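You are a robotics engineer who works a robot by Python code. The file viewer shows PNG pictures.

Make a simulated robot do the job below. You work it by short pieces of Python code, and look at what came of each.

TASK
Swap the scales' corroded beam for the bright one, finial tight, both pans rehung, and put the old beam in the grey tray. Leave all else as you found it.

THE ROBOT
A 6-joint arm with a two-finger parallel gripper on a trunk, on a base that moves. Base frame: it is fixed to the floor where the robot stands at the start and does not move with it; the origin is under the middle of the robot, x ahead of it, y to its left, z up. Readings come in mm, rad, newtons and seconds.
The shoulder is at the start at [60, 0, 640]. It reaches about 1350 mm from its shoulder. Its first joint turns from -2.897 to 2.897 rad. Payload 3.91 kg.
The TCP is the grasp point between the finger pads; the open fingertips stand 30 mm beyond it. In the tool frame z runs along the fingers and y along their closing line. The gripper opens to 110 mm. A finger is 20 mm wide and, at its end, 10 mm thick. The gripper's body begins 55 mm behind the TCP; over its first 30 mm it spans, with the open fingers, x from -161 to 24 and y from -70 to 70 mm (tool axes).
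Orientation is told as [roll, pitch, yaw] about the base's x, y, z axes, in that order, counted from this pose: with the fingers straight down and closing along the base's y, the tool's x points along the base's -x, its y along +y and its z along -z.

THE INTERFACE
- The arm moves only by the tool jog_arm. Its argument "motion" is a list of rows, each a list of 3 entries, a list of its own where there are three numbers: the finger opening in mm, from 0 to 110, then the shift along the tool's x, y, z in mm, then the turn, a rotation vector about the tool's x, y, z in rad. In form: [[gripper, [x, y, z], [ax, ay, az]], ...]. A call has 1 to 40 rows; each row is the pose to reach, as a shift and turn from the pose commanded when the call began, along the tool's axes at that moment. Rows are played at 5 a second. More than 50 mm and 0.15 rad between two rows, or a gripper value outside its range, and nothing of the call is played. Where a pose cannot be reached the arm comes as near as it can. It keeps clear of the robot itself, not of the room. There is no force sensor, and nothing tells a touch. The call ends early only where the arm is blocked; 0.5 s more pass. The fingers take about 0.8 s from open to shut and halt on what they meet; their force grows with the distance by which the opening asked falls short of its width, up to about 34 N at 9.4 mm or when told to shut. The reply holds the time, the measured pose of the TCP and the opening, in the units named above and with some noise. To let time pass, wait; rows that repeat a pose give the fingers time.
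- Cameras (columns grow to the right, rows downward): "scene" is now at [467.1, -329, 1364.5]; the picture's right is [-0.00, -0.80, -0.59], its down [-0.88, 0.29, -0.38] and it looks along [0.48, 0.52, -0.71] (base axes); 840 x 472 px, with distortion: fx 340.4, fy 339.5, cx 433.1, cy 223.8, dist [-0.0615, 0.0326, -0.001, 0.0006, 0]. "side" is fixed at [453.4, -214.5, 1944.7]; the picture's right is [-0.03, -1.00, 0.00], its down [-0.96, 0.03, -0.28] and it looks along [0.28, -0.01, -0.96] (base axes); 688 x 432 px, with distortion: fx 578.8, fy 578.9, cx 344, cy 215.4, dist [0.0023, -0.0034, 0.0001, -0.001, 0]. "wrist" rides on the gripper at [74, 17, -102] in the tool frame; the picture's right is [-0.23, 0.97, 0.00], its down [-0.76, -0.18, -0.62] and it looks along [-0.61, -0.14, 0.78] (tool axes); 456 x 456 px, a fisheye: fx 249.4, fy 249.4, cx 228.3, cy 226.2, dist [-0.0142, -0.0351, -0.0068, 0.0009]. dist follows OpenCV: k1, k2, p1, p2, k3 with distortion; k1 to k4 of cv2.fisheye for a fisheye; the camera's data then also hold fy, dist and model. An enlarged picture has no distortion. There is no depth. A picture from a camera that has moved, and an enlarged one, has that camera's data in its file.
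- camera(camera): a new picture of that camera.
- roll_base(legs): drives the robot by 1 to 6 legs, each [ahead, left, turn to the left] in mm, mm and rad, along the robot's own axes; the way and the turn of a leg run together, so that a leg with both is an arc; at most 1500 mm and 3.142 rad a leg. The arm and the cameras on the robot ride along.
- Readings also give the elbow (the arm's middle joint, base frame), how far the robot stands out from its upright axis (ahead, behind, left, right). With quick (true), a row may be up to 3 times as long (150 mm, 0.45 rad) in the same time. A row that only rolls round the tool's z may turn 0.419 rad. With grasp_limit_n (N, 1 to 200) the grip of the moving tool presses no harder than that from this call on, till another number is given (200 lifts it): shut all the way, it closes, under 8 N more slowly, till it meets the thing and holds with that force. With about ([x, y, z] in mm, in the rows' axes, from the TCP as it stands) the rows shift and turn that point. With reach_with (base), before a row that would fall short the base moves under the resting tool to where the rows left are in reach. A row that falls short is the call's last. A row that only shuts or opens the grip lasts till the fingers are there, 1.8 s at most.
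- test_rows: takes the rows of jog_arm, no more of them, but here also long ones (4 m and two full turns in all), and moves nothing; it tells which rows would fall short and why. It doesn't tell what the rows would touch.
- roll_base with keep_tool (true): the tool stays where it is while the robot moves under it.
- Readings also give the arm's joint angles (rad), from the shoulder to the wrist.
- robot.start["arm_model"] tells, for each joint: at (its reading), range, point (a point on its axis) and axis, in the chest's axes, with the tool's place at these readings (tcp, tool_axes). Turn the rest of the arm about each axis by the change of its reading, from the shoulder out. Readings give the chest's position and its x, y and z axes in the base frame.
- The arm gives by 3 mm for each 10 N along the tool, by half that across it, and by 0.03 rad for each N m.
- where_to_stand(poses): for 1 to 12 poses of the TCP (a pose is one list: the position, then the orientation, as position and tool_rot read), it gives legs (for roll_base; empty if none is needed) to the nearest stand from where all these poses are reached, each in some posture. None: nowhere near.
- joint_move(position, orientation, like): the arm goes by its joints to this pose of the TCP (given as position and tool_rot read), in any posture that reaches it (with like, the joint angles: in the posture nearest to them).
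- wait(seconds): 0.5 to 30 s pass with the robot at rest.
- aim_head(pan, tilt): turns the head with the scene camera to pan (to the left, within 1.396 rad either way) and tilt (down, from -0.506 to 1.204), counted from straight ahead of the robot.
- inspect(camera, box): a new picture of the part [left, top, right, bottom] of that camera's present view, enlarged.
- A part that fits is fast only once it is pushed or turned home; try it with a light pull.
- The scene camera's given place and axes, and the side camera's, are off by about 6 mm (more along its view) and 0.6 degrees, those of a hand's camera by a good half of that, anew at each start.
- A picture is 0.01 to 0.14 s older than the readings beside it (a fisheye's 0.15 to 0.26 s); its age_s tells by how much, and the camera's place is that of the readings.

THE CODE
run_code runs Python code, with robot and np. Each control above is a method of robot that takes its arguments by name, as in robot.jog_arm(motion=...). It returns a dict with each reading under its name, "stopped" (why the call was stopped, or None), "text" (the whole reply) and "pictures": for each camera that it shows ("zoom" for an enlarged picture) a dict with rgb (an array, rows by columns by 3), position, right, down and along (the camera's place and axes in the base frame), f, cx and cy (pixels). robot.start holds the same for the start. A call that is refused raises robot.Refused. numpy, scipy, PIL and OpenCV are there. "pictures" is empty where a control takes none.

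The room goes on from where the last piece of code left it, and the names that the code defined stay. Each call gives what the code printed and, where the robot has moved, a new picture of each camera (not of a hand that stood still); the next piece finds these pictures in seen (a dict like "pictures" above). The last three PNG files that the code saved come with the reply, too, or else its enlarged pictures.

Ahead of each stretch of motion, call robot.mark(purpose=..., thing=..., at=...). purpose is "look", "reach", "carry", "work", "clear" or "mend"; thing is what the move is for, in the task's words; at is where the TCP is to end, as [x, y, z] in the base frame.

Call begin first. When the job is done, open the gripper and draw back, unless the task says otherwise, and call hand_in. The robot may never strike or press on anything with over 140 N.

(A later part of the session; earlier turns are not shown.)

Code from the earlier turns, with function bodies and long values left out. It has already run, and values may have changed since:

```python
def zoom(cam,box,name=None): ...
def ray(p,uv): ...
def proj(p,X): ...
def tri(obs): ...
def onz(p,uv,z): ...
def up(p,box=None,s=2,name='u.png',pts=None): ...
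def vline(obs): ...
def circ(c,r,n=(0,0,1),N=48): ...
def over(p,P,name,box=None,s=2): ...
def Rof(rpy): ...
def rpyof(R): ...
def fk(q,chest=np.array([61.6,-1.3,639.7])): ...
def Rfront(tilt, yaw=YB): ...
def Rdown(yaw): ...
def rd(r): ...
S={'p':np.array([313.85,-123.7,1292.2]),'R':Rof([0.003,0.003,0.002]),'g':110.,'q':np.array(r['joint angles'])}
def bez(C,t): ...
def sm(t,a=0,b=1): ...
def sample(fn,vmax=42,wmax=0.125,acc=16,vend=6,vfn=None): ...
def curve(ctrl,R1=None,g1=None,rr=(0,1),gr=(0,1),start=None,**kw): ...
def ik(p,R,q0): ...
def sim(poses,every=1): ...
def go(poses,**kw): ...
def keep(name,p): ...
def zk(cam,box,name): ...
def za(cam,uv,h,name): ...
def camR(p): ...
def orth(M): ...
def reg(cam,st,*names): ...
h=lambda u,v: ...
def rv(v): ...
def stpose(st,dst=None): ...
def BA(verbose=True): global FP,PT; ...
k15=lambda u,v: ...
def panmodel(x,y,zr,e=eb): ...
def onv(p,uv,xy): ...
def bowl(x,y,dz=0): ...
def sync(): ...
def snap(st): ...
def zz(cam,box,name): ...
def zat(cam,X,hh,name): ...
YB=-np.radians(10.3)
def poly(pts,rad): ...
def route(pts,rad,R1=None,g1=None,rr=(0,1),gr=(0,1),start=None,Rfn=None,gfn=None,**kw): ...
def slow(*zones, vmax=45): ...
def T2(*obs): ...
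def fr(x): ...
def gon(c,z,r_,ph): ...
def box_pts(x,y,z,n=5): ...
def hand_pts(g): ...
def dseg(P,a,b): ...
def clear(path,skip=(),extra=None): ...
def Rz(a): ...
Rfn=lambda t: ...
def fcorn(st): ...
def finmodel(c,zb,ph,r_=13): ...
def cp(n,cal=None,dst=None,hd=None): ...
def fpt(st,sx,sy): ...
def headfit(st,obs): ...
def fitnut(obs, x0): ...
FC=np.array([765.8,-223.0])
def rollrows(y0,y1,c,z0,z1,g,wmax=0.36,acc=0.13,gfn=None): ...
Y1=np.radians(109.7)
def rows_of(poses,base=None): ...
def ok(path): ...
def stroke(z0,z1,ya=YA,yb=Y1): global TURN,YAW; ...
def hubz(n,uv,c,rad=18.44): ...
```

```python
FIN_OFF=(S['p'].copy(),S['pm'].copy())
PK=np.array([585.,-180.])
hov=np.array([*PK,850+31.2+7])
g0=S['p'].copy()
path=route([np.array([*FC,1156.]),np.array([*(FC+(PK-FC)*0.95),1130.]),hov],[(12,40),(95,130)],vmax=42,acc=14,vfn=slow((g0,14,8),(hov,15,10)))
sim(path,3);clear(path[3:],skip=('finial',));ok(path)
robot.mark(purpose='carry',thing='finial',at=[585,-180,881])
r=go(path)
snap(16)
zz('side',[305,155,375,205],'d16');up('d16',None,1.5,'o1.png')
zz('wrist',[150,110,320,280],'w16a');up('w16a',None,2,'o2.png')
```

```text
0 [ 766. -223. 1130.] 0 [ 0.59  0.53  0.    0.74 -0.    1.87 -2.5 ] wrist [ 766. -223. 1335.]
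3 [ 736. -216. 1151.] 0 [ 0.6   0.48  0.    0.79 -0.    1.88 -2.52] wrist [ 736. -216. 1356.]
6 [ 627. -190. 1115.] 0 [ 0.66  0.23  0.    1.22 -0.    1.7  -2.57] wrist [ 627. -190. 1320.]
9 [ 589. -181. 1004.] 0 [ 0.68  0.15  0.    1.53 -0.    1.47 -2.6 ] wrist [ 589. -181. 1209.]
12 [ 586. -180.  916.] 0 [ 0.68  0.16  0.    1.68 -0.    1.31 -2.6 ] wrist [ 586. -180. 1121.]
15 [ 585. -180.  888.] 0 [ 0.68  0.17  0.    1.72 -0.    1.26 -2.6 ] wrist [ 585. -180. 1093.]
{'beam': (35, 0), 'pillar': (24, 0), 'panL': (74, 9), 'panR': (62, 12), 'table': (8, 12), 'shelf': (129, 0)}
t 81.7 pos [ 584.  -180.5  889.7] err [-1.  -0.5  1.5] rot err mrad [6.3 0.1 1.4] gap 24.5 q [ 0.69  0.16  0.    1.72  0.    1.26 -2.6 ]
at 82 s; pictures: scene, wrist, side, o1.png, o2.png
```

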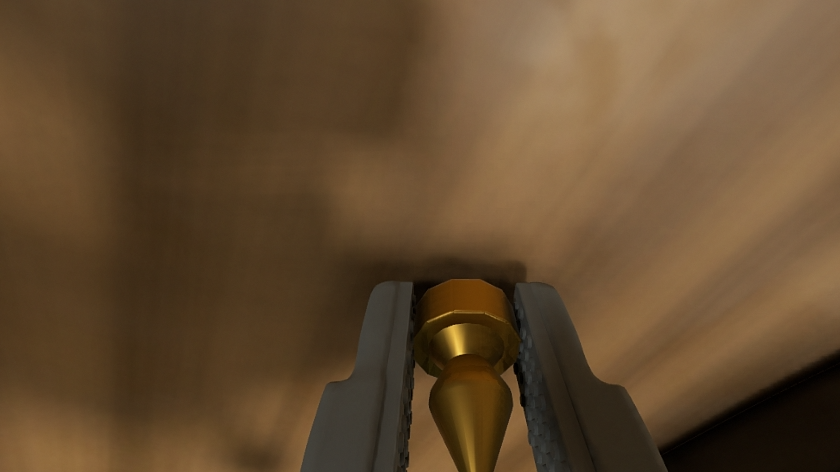

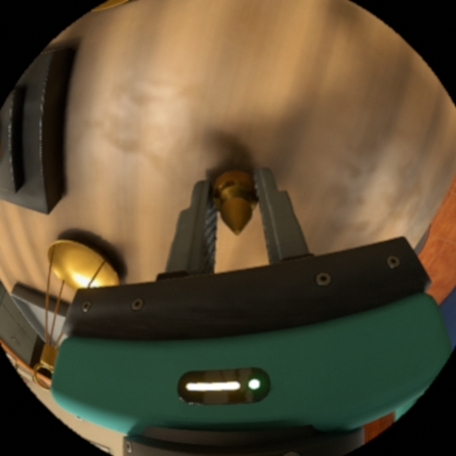

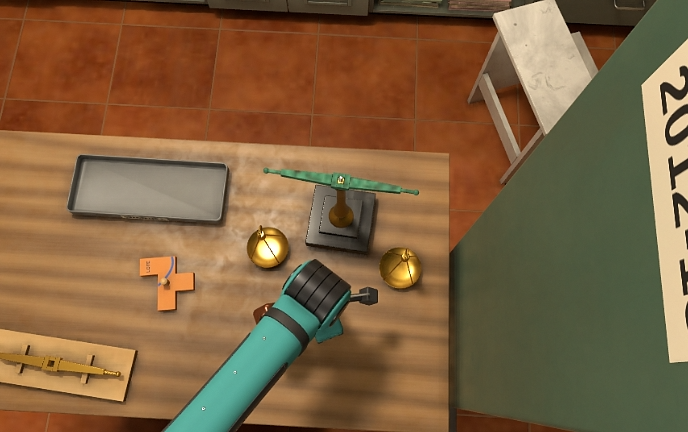

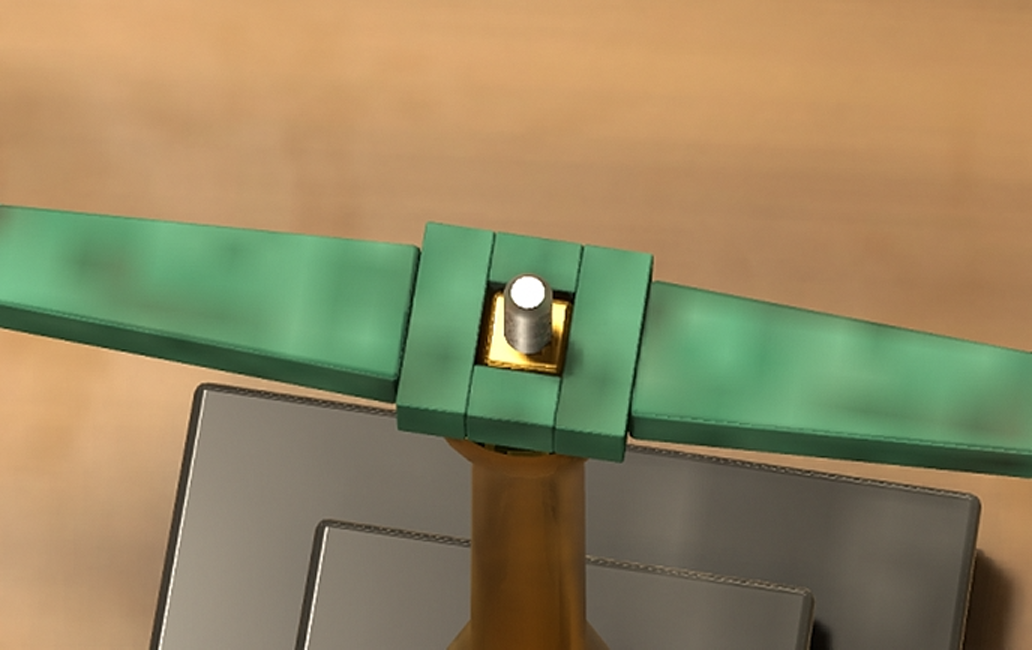

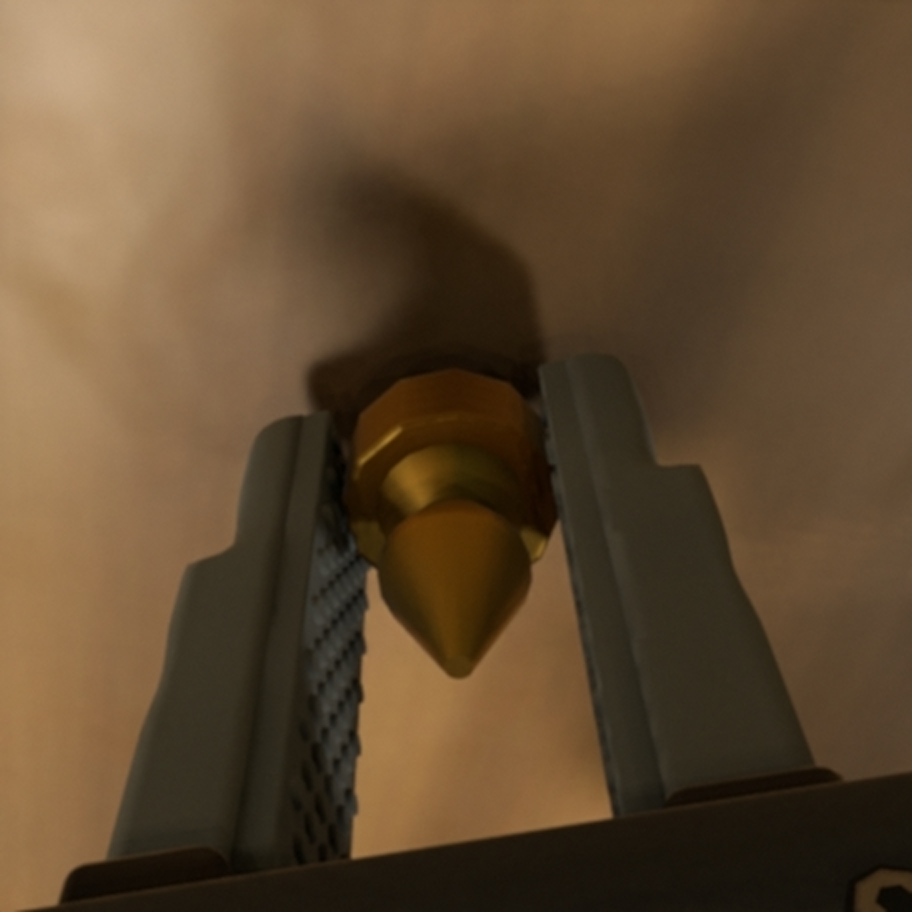

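```python
sync()
p1=np.array([S['p'][0],S['p'][1],880.3]);Rk=Rdown(Y1)
path=[(S['p']+(p1-S['p'])*t,Rk,0.) for t in (0.4,0.72,0.92,1)]
r=go(path)
snap(17)
zz('scene',[320,220,620,390],'s17a');up('s17a',None,1.5,'o1.png')
zz('wrist',[180,140,290,250],'w17a');up('w17a',None,2,'o2.png')
```

```text
t 82.6 pos [ 583.9 -180.   881.7] err [-0.1  0.5  1.4] rot err mrad [-0.9 -0.3  0.4] gap 24.5 q [ 0.68  0.16  0.    1.73  0.    1.24 -2.6 ]
at 83 s; pictures: scene, wrist, side, o1.png, o2.png
```

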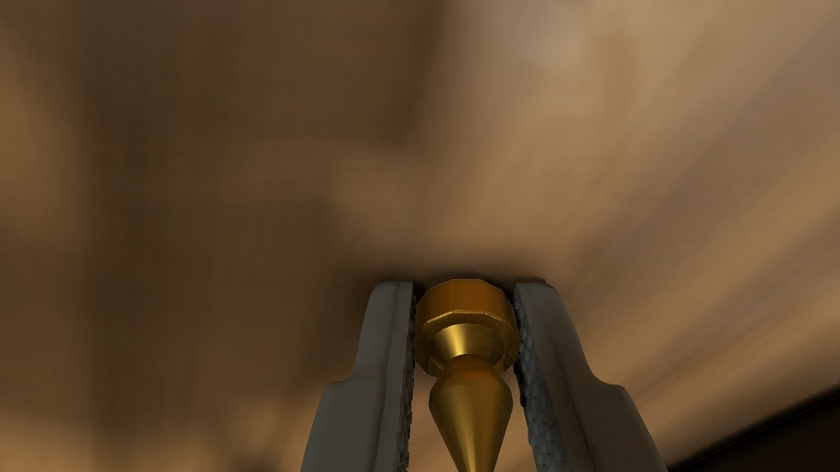

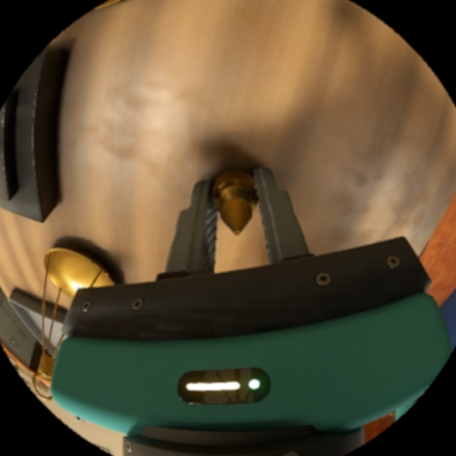

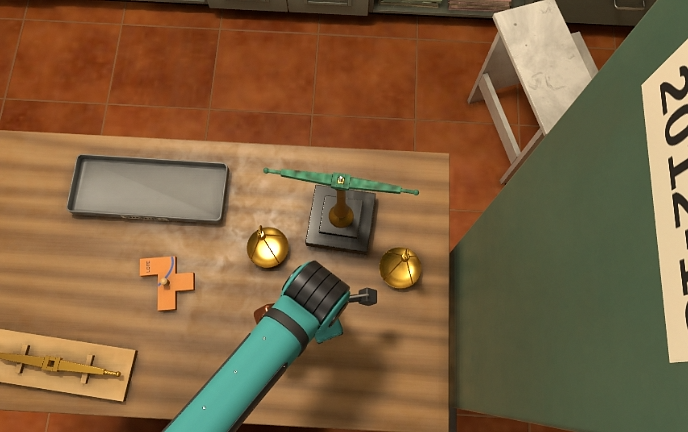

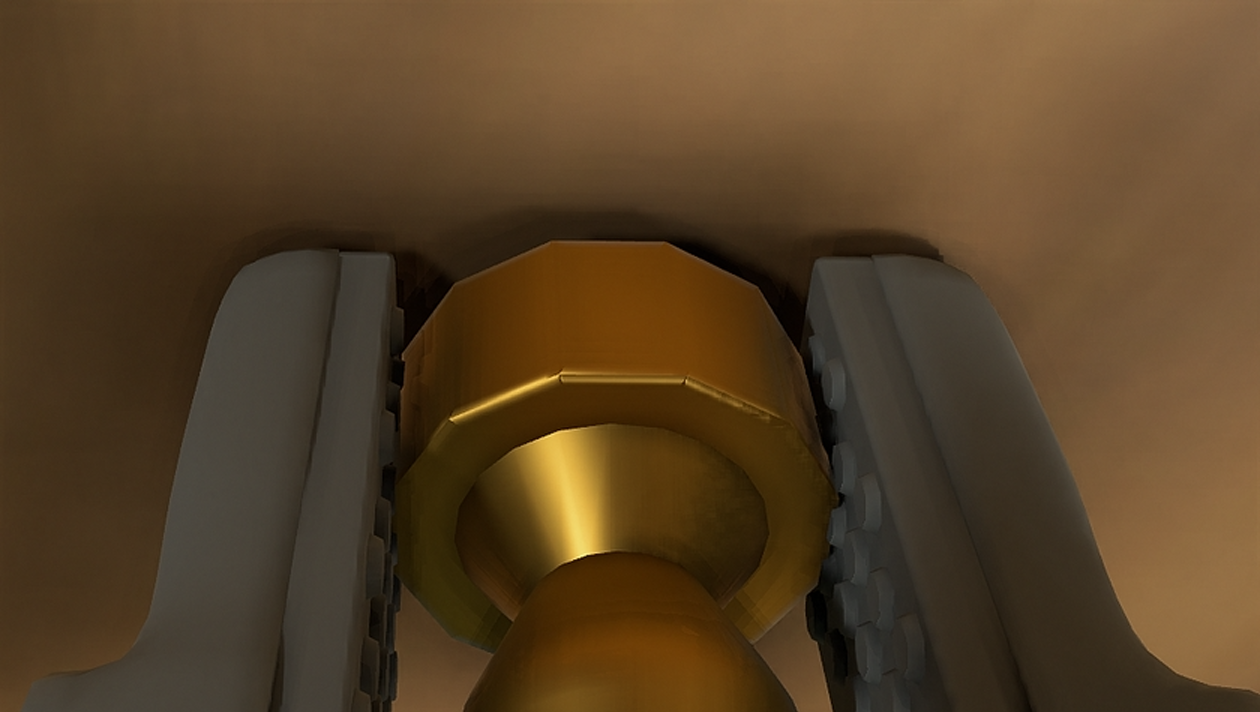

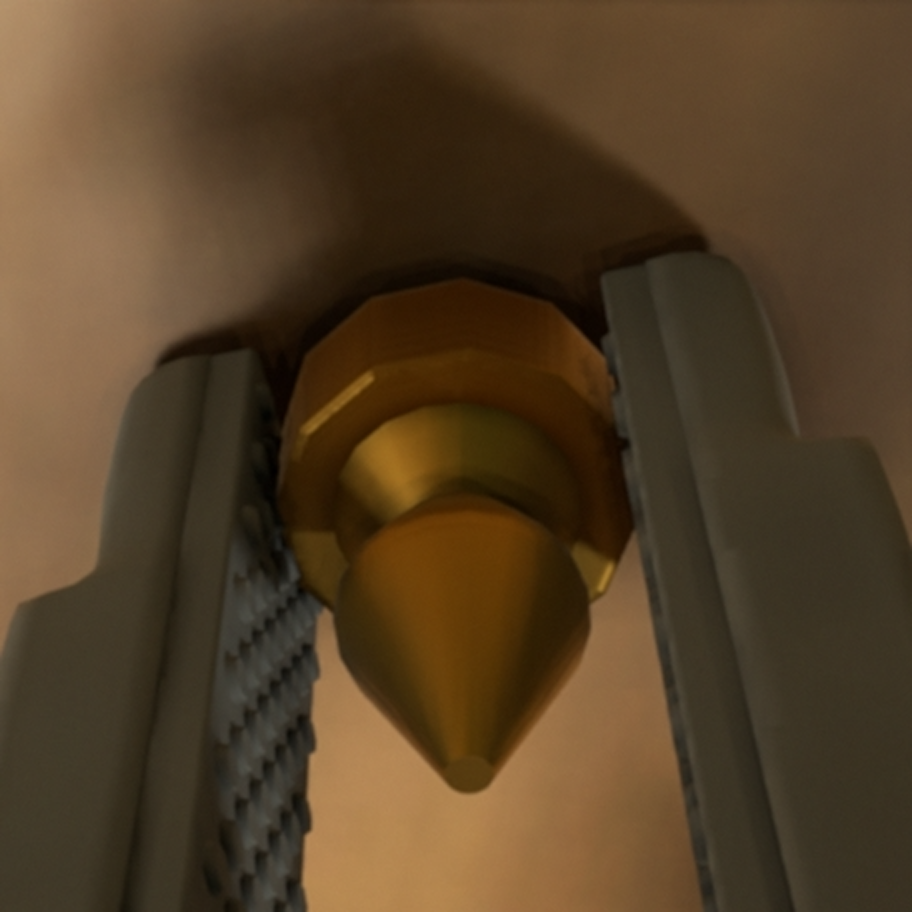

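```python
FIN_PARK=(S['pm'].copy(),S['p'].copy())
robot.mark(purpose='clear',thing='finial',at=[584,-180,930])
r=go([(S['p'].copy(),S['R'].copy(),44.)])
YBEAM=YB+np.pi/2;RB=Rdown(YBEAM)
BC=np.array([766.1,-223.4]);gB=np.array([*BC,1106.4])
g0=S['p'].copy()
path=route([np.array([g0[0],g0[1],1140.]),np.array([*BC,1158.]),gB],[(150,100),(50,28)],RB,44,rr=(0.15,0.8),vmax=45,acc=14,vfn=slow((g0,25,14),(gB,20,9)))
sim(path,3);clear(path,skip=('finial',));ok(path)
robot.mark(purpose='reach',thing='corroded beam',at=[float(x) for x in gB])
r=go(path)
snap(18)
zz('scene',[320,190,620,360],'s18a');up('s18a',None,1.5,'o1.png')
zz('wrist',[170,130,300,260],'w18a');up('w18a',None,2,'o2.png')
zz('side',[290,265,355,320],'d18');up('d18',None,1.5,'o3.png')
```

```text
t 83.4 pos [ 585.1 -179.7  879.7] err [ 1.1  0.8 -0.6] rot err mrad [-1.3  0.6  0.4] gap 43.3 q [ 0.68  0.16  0.    1.74  0.    1.24 -2.6 ]
0 [ 584. -180.  889.] 44 [ 0.68  0.16  0.    1.72 -0.    1.26 -2.6 ] wrist [ 584. -181. 1094.]
3 [ 584. -180.  947.] 44 [ 0.68  0.15  0.    1.63 -0.    1.36 -2.6 ] wrist [ 584. -181. 1152.]
6 [ 594. -183. 1071.] 44 [ 0.68  0.16  0.    1.39 -0.    1.59 -2.38] wrist [ 594. -183. 1276.]
9 [ 681. -203. 1150.] 44 [ 0.63  0.35  0.    0.98 -0.    1.81 -2.04] wrist [ 681. -203. 1355.]
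12 [ 763. -223. 1142.] 44 [ 0.59  0.54  0.    0.7  -0.    1.9  -1.98] wrist [ 763. -223. 1347.]
15 [ 766. -223. 1111.] 44 [ 0.59  0.51  0.    0.8  -0.    1.83 -1.98] wrist [ 766. -223. 1316.]
16 [ 766. -223. 1106.] 44 [ 0.59  0.51  0.    0.82 -0.    1.81 -1.98] wrist [ 766. -223. 1311.]
{'beam': (13, 16), 'pillar': (8, 16), 'panL': (76, 2), 'panR': (62, 0), 'table': (9, 0), 'shelf': (135, 16)}
t 87.3 pos [ 766.7 -222.9 1104. ] err [ 0.6  0.5 -2.4] rot err mrad [2.3 1.6 1. ] gap 43.2 q [ 0.59  0.5   0.    0.83 -0.    1.81 -1.98]
at 87 s; pictures: scene, wrist, side, o1.png, o2.png, o3.png
```

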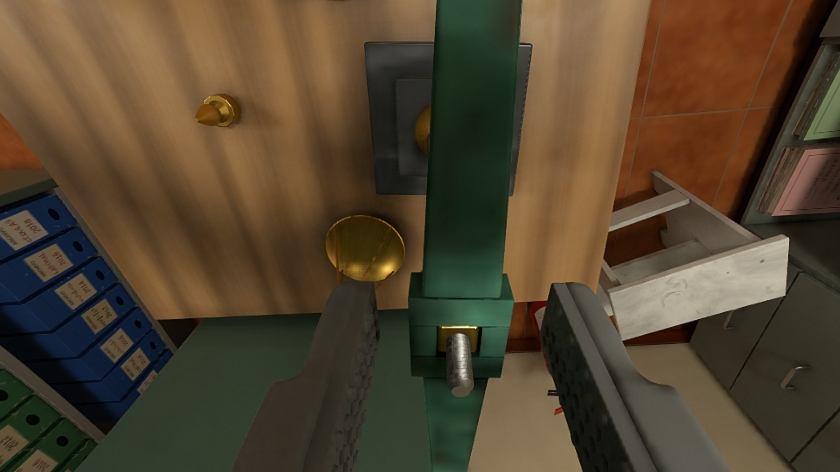

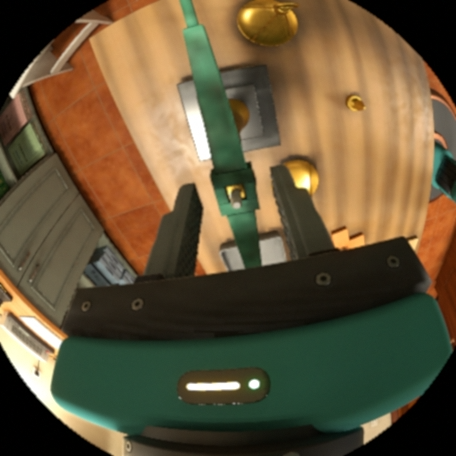

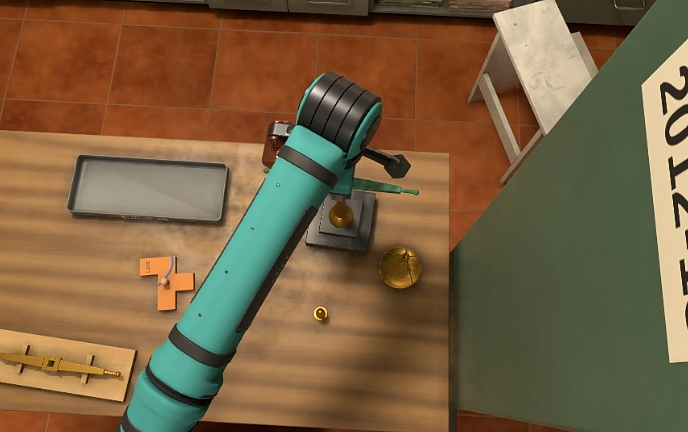

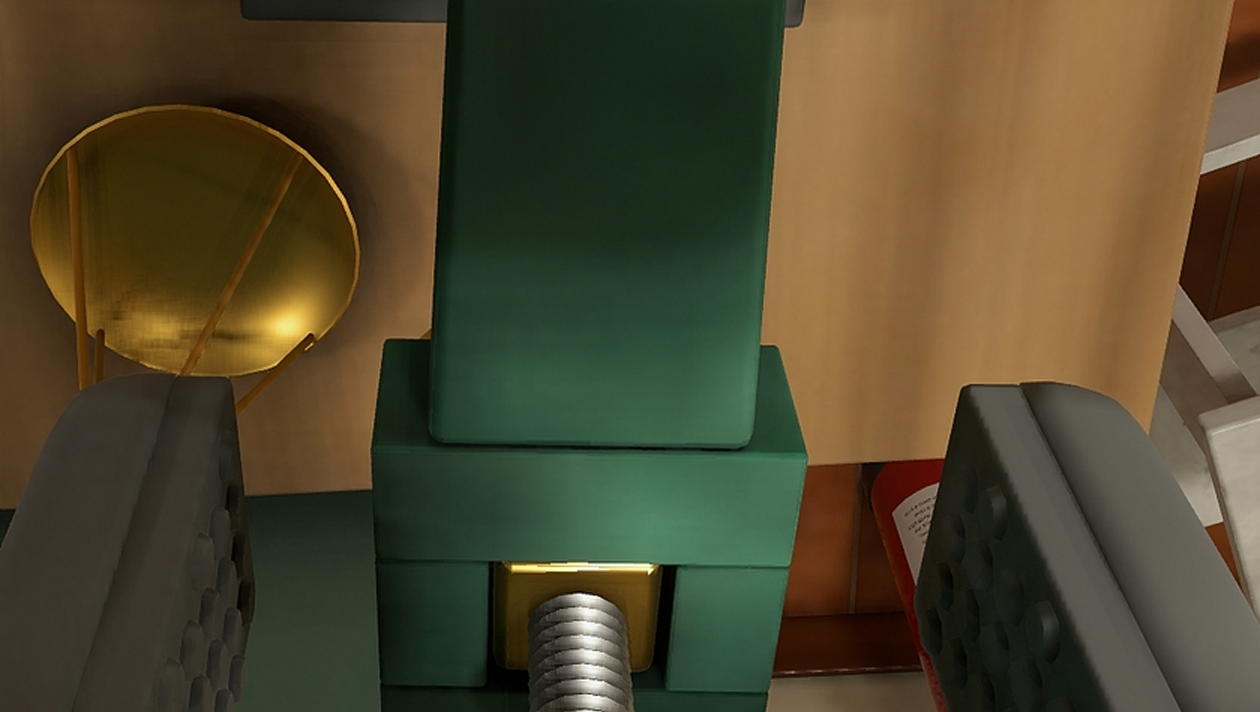

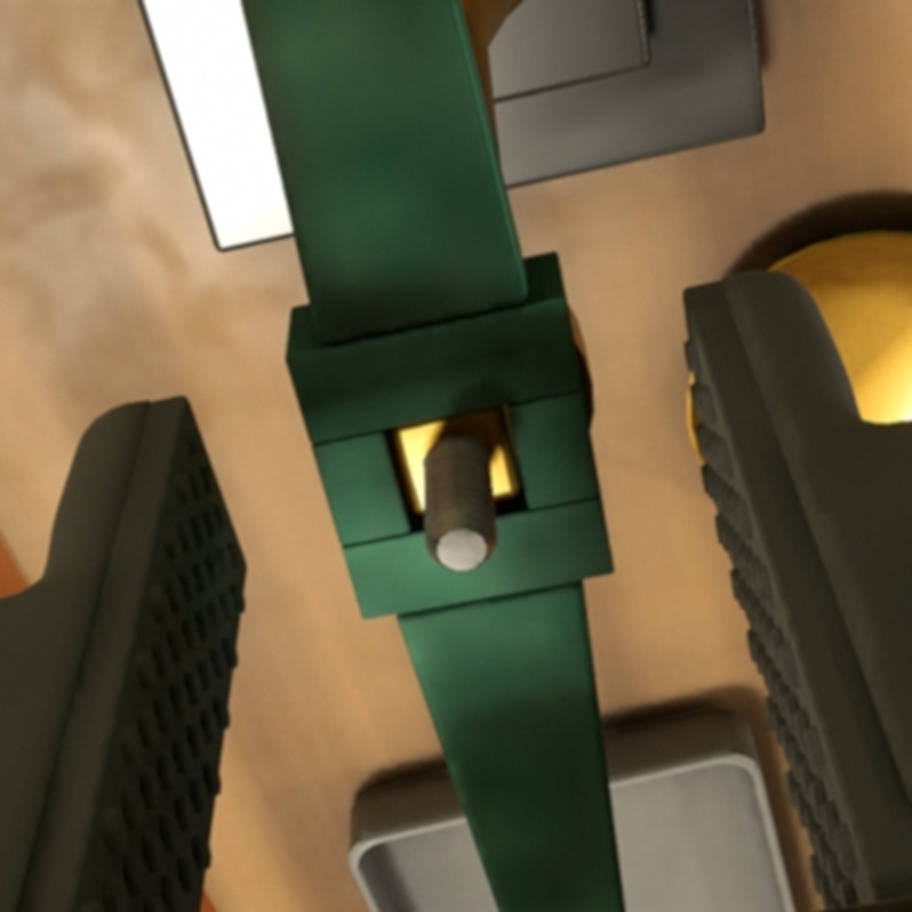

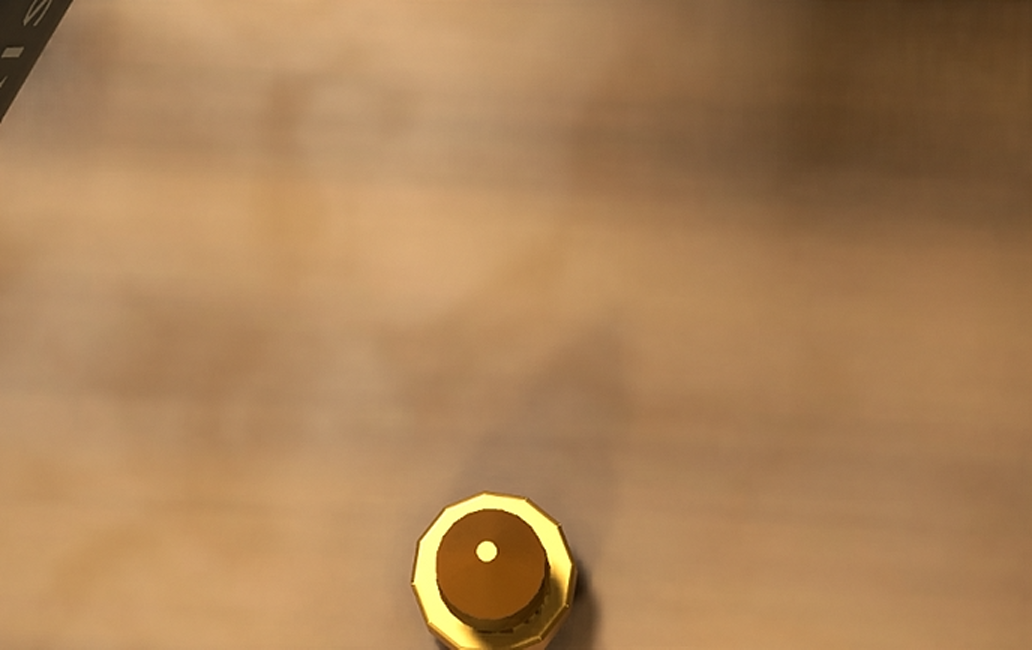

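```python
zz('scene',[340,260,590,400],'s18b');up('s18b',None,1.5,'o1.png')
headfit(18,[((-1,1),'s18a',k15(230,377)),((-1,-1),'s18a',k15(962,386))])
def tl(X,st=None):
    pm,Rm_=stpose(S['st'] if st is None else st);return Rm_.T@(X-pm)
for k,o in {'hub top -x+y':[('s18a',k15(372,448)),('w18a',h(613,572))],'hub top -x-y':[('s18a',k15(807,456)),('w18a',h(363,617))],
 'hole -x+y':[('s18a',k15(494,562)),('w18a',h(526,510))],'hole -x-y':[('s18a',k15(677,567)),('w18a',h(411,532))],
 'hole +x+y':[('s18a',k15(487,687)),('w18a',h(507,405))],'hole +x-y':[('s18a',k15(639,690)),('w18a',h(385,430))]}.items():
    X,e=T2(*o);print(k,X.round(2),tl(X).round(2),e)
```

```text
head 18 [-3.9  8.5] res [ 1.5 -0.3 -1.5  0.2]
hub top -x+y [ 756.51 -208.74 1082.94] [-12.08  12.51  21.11] [0.3, 0.3]
hub top -x-y [ 779.79 -213.21 1082.77] [-11.82 -11.2   21.23] [0.1, 0.1]
hole -x+y [ 761.54 -218.28 1083.05] [-3.59  5.86 20.97] [0.2, 0.2]
hole -x-y [ 771.86 -220.27 1083.09] [-3.47 -4.65 20.91] [0.1, 0.1]
hole +x+y [ 759.29 -228.75 1083.13] [ 7.12  6.21 20.87] [0.2, 0.2]
hole +x-y [ 769.09 -230.64 1083.15] [ 7.23 -3.78 20.83] [0.8, 0.8]
at 87 s; pictures: o1.png
```

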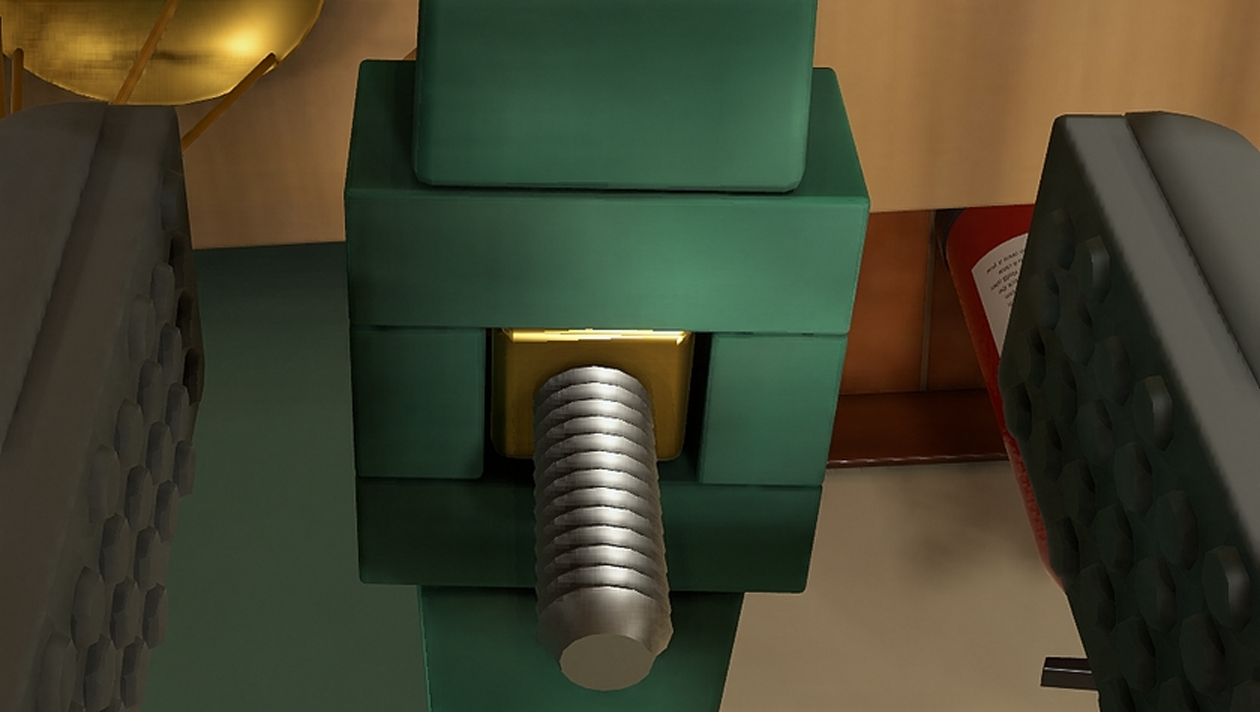

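```python
stud,e=T2(('s18b',k15(606,661)),('w18a',h(462,549)));print('stud',stud,tl(stud),e)
# hub orientation from the top corners in the wrist view
p=cp('w18a');Q=[onz(p,h(*q),1083.0) for q in [(287,357),(563,297),(613,572),(363,617)]]
print(np.round(Q,2),np.mean(Q,0),np.degrees(np.arctan2(*(Q[3]+Q[2]-Q[0]-Q[1])[1::-1])))
for k,o in {'fr':[('s_tray',(634,55)),('d_tray',(528,58))],'nl':[('s_tray',(161,384)),('d_tray',(146,171))],'fl':[('s_tray',(199,190)),('d_tray',(171,37))],'nr':[('s_tray',(620,288)),('d_tray',(512,191))]}.items(): print(k,T2(*o))
for k,o in {'nb_l':[('s_nb',(195,173))],'nb_r':[('s_nb',(555,268))]}.items(): print(k,onz(cp(o[0][0]),o[0][1],PT['nb_rball'][2]))
print(T2(('s_nb',(347,214)),('d_nb',(232,200))))
```

```text
stud [ 765.409 -225.003 1096.154] [2.315 0.881 7.843] [0.1, 0.1]
[[ 774.59 -240.17 1083.  ]
 [ 751.79 -236.07 1083.  ]
 [ 756.82 -208.87 1083.  ]
 [ 779.83 -213.35 1083.  ]] [ 765.756 -224.616 1083.   ] 79.2367750872393
fr (array([884.007,  -1.299, 874.277]), [0.6, 0.6])
nl (array([796.606, 300.312, 874.48 ]), [1.0, 1.0])
fl (array([912.783, 293.072, 872.359]), [0.8, 0.8])
nr (array([770.212,   8.651, 873.077]), [1.1, 1.1])
nb_l [532.181 415.819 875.542]
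nb_r [489.844 179.012 875.542]
(array([511.255, 297.613, 880.28 ]), [0.1, 0.1])
at 87 s; pictures: none, as the robot has not moved
```

```python
sync()
REF18=dict(stud_tool=tl(stud),stud=stud.copy())
YBEAM=np.radians(79.4);RB=Rdown(YBEAM)
gB=np.array([765.7,-224.6,1104.9])
r=go([(gB,RB,30.),(gB,RB,0.)],grasp_limit_n=25)
OLD_GRIP=(S['pm'].copy(),S['Rm'].copy())
TC=np.array([841.,150.]);RT=Rdown(np.radians(84.6))
endT=np.array([*TC,890.])
path=route([np.array([gB[0],gB[1],1150.]),np.array([830,95,1140.]),np.array([*TC,1000.]),endT],[(12,40),(170,70),(60,60)],RT,0,rr=(0.3,0.8),vmax=45,acc=14,vfn=slow((gB,12,5),(gB,30,10),(endT,20,10)))
beampts=np.array([[x,y,z] for x in np.linspace(-125,125,26) for y in(-6,6) for z in (22,32)])
sim(path,3);clear(path[6:],skip=('finial','beam'),extra=beampts);ok(path)
robot.mark(purpose='carry',thing='corroded beam',at=[841,150,884])
r=go(path)
snap(19)
zz('scene',[320,190,620,360],'s19a');up('s19a',None,1.5,'o1.png')
zz('side',[305,155,375,205],'d19');up('d19',None,1.5,'o2.png')
```

```text
t 88.6 pos [ 766.5 -224.4 1105.9] err [0.8 0.2 1. ] rot err mrad [-1.7  7.4 -0.8] gap 23.9 q [ 0.59  0.5   0.    0.83 -0.    1.81 -1.97]
0 [ 766. -225. 1110.] 0 [ 0.59  0.51  0.    0.81 -0.    1.82 -1.98] wrist [ 766. -225. 1315.]
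3 [ 766. -225. 1131.] 0 [ 0.59  0.54  0.    0.73 -0.    1.88 -1.98] wrist [ 766. -225. 1336.]
6 [ 778. -162. 1148.] 0 [ 0.52  0.49  0.    0.77  0.    1.88 -1.9 ] wrist [ 778. -162. 1353.]
9 [ 804.  -33. 1143.] 0 [ 0.36  0.41  0.    0.91  0.    1.83 -1.75] wrist [ 804.  -33. 1348.]
12 [ 829.   91. 1110.] 0 [ 0.2   0.36  0.    1.04  0.    1.74 -1.65] wrist [ 829.   91. 1315.]
15 [840. 145. 996.] 0 [ 0.13  0.34  0.    1.29  0.    1.52 -1.61] wrist [ 840.  145. 1201.]
18 [841. 150. 916.] 0 [ 0.12  0.34  0.    1.43  0.    1.37 -1.6 ] wrist [ 841.  150. 1121.]
21 [841. 150. 890.] 0 [ 0.12  0.35  0.    1.47  0.    1.33 -1.6 ] wrist [ 841.  150. 1095.]
{'pillar': (16, 1), 'panL': (112, 15), 'panR': (157, 0), 'table': (8, 15), 'shelf': (171, 0)}
t 93.5 pos [842.1 149.8 890.1] err [ 1.1 -0.2  0.1] rot err mrad [-7.7  3.7 -1.6] gap 23.9 q [ 0.12  0.34  0.    1.47 -0.01  1.33 -1.59]
at 93 s; pictures: scene, wrist, side, o1.png, o2.png
```

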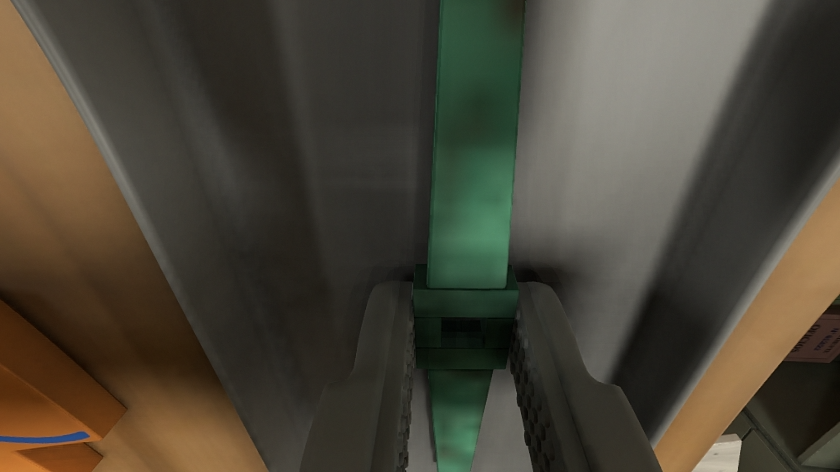

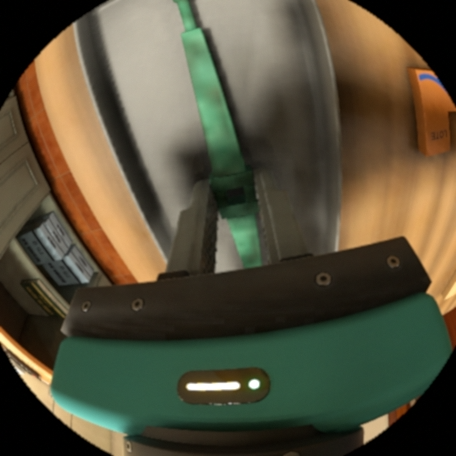

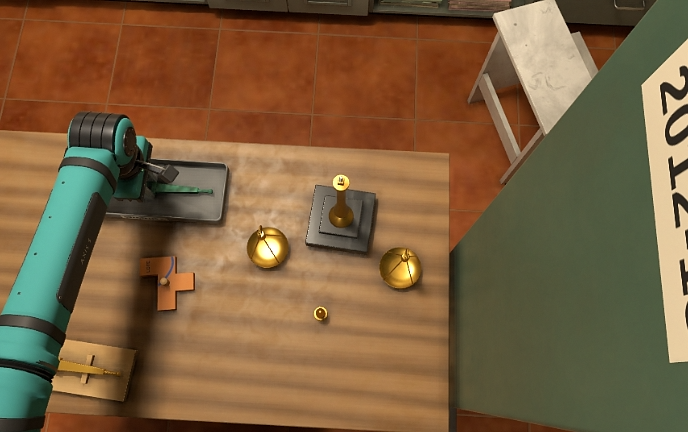

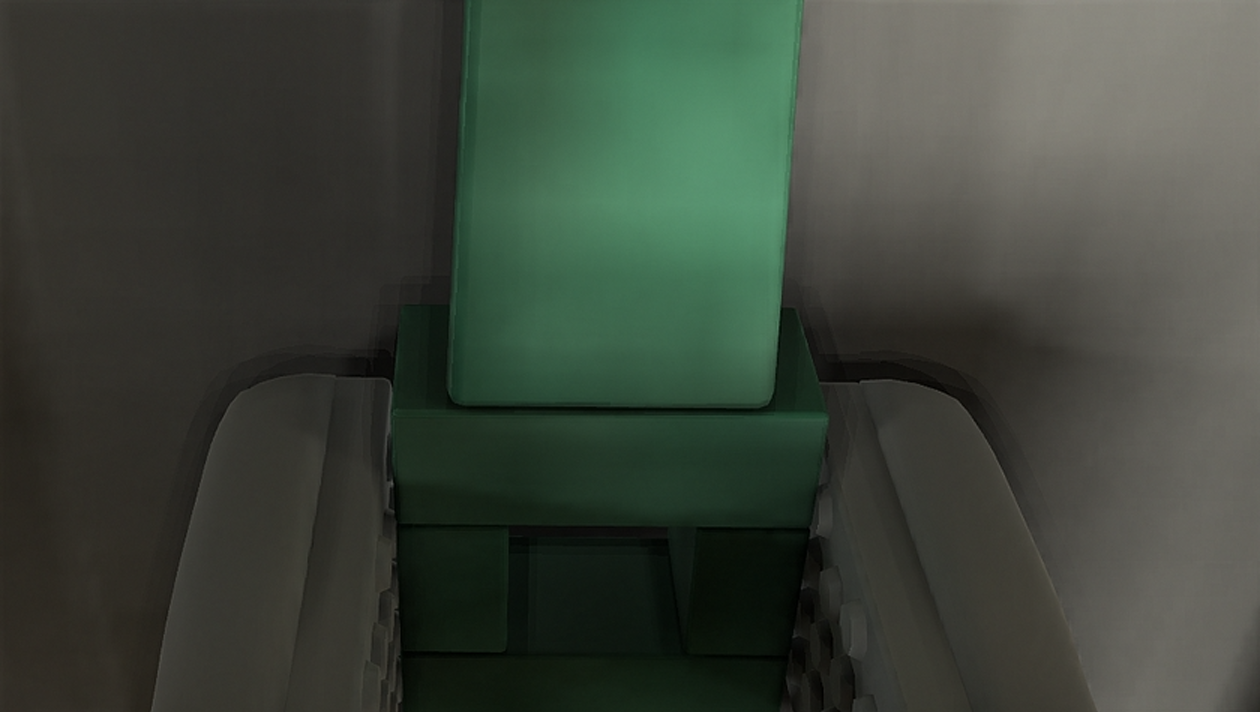

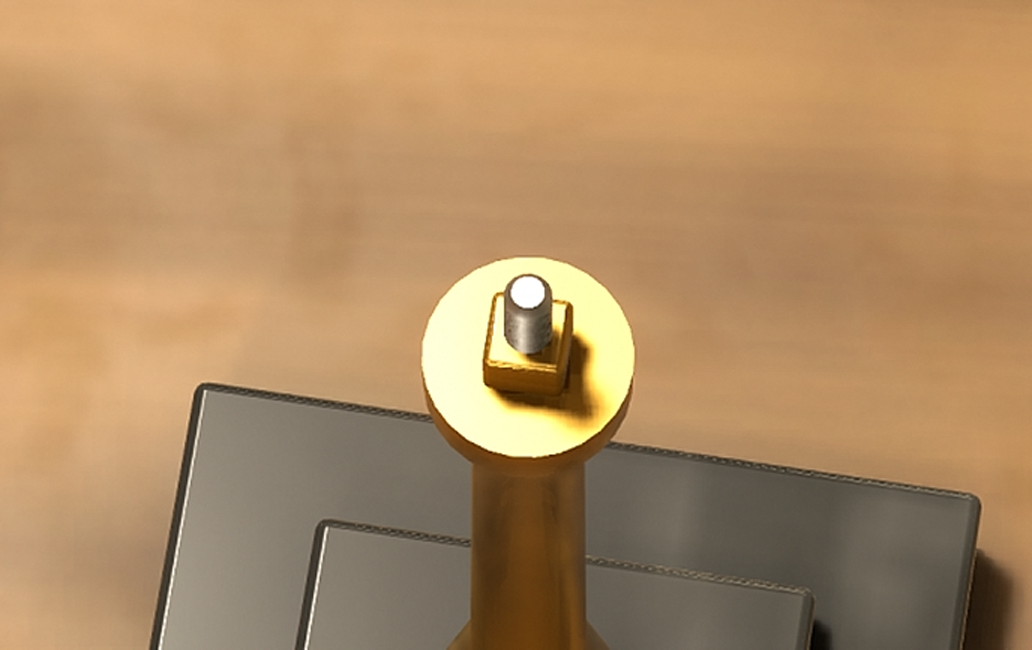

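```python
sync()
p1=np.array([S['p'][0],S['p'][1],883.5])
path=[(S['p']+(p1-S['p'])*t,RT,0.) for t in (0.45,0.8,1)]
r=go(path)
snap(20)
zz('scene',[320,190,620,360],'s20a');up('s20a',None,1.5,'o1.png')
```

```text
t 94.3 pos [841.6 150.2 884.4] err [-0.5  0.4  0.9] rot err mrad [-2.4 -3.8 -1.5] gap 23.9 q [ 0.12  0.34  0.    1.48 -0.    1.31 -1.6 ]
at 94 s; pictures: scene, wrist, side, o1.png
```

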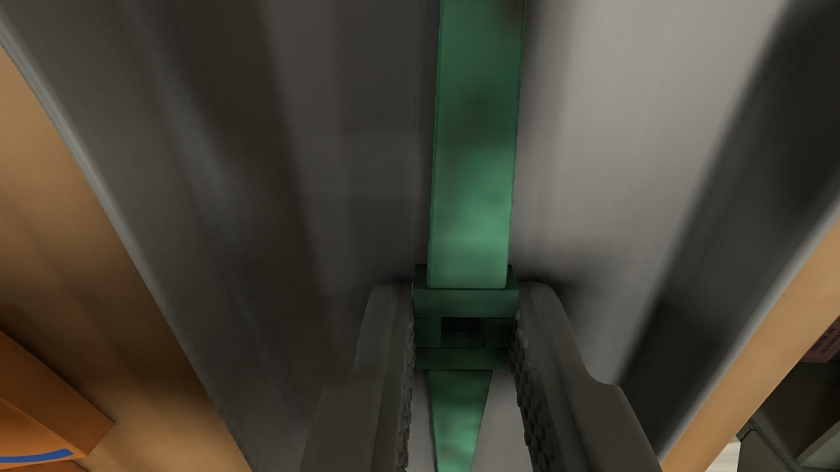

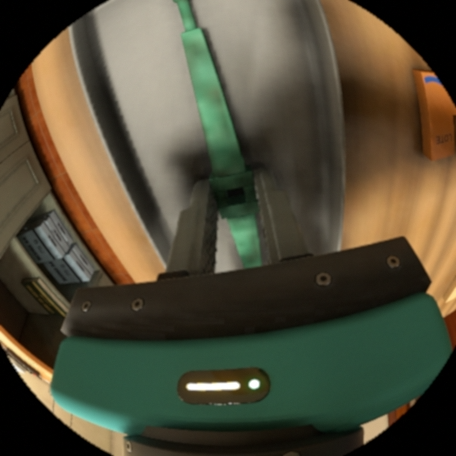

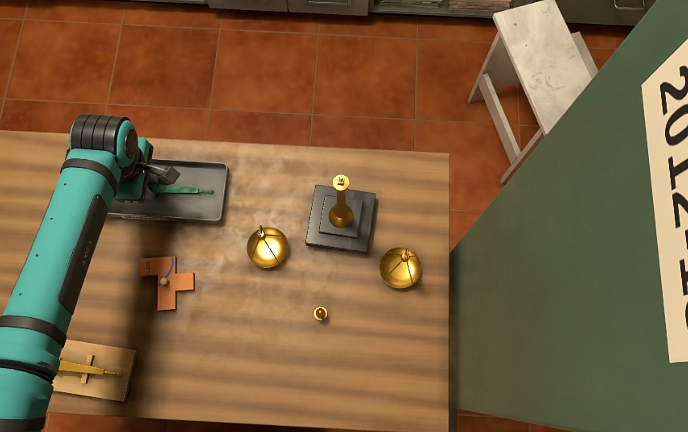

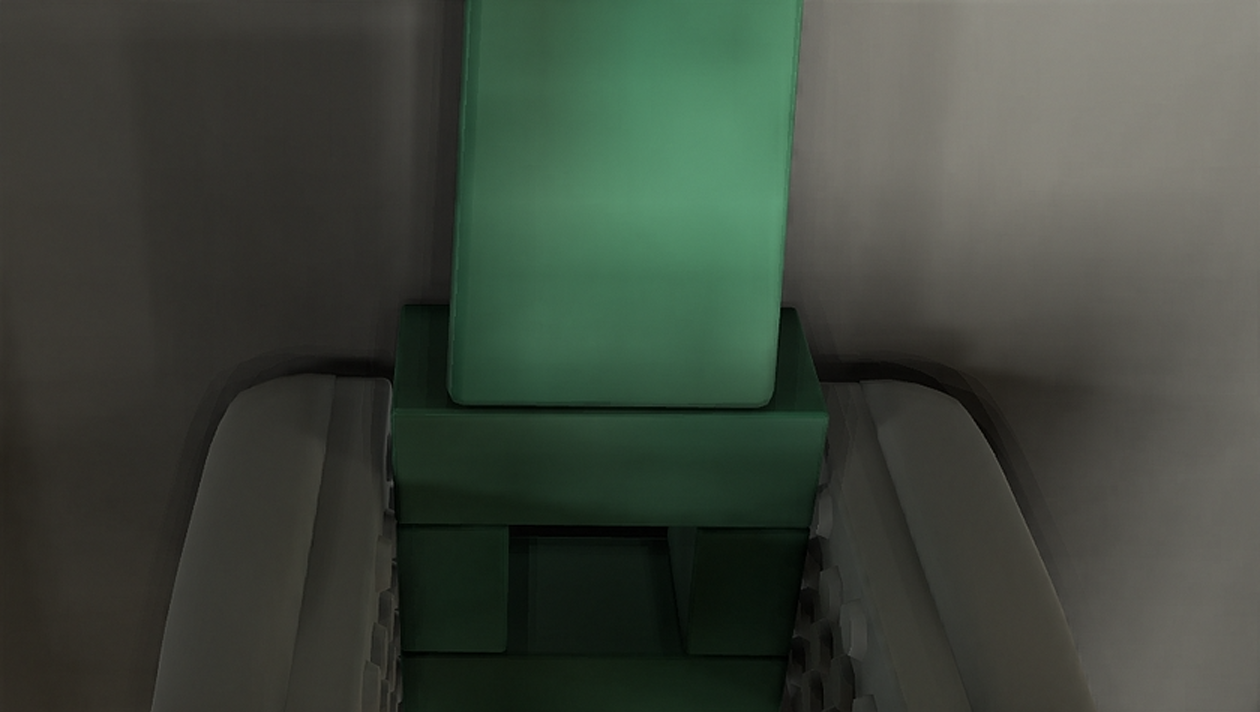

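```python
robot.mark(purpose='clear',thing='corroded beam',at=[842,150,930])
r=go([(S['p'].copy(),S['R'].copy(),44.)])
NB=np.array([511.2,297.6]);RN=Rdown(np.radians(79.8))
preN=np.array([*NB,925.])
g0=S['p'].copy()
path=route([np.array([g0[0],g0[1],975.]),np.array([*NB,975.]),preN],[(55,120),(140,45)],RN,44,rr=(0.2,0.8),vmax=45,acc=14,vfn=slow((g0,20,14)))
sim(path,3);clear(path,skip=('finial','beam'));ok(path)
robot.mark(purpose='reach',thing='bright beam',at=[511,298,902])
r=go(path)
snap(21)
zz('scene',[320,150,620,320],'s21a');up('s21a',None,1.5,'o1.png')
zz('wrist',[170,100,300,230],'w21a');up('w21a',None,2,'o2.png')
```

```text
t 94.9 pos [841.8 150.4 884.6] err [-0.3  0.6  1.1] rot err mrad [ 3.8 -2.4 -3.6] gap 43.9 q [ 0.13  0.34  0.    1.48  0.    1.32 -1.6 ]
0 [842. 150. 892.] 44 [ 0.12  0.35  0.    1.46  0.    1.33 -1.6 ] wrist [ 842.  150. 1097.]
3 [823. 158. 956.] 44 [ 0.12  0.3   0.    1.41  0.    1.43 -1.59] wrist [ 823.  158. 1161.]
6 [706. 211. 975.] 44 [ 0.06  0.09  0.    1.65  0.    1.4  -1.5 ] wrist [ 706.  211. 1180.]
9 [586. 264. 973.] 44 [-0.03 -0.11  0.    1.87  0.    1.38 -1.36] wrist [ 586.  264. 1178.]
12 [514. 296. 943.] 44 [-0.11 -0.22  0.    2.02  0.    1.34 -1.29] wrist [ 514.  296. 1148.]
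14 [511. 298. 925.] 44 [-0.11 -0.22  0.    2.06  0.    1.31 -1.28] wrist [ 511.  298. 1130.]
{'pillar': (266, 0), 'panL': (145, 0), 'panR': (384, 0), 'table': (12, 0), 'shelf': (518, 2)}
t 99.2 pos [513.3 297.5 922.9] err [ 2.1 -0.1 -2.1] rot err mrad [-2.  -5.7  3.2] gap 43.9 q [-0.11 -0.23  0.    2.06 -0.    1.3  -1.28]
at 99 s; pictures: scene, wrist, side, o1.png, o2.png
```

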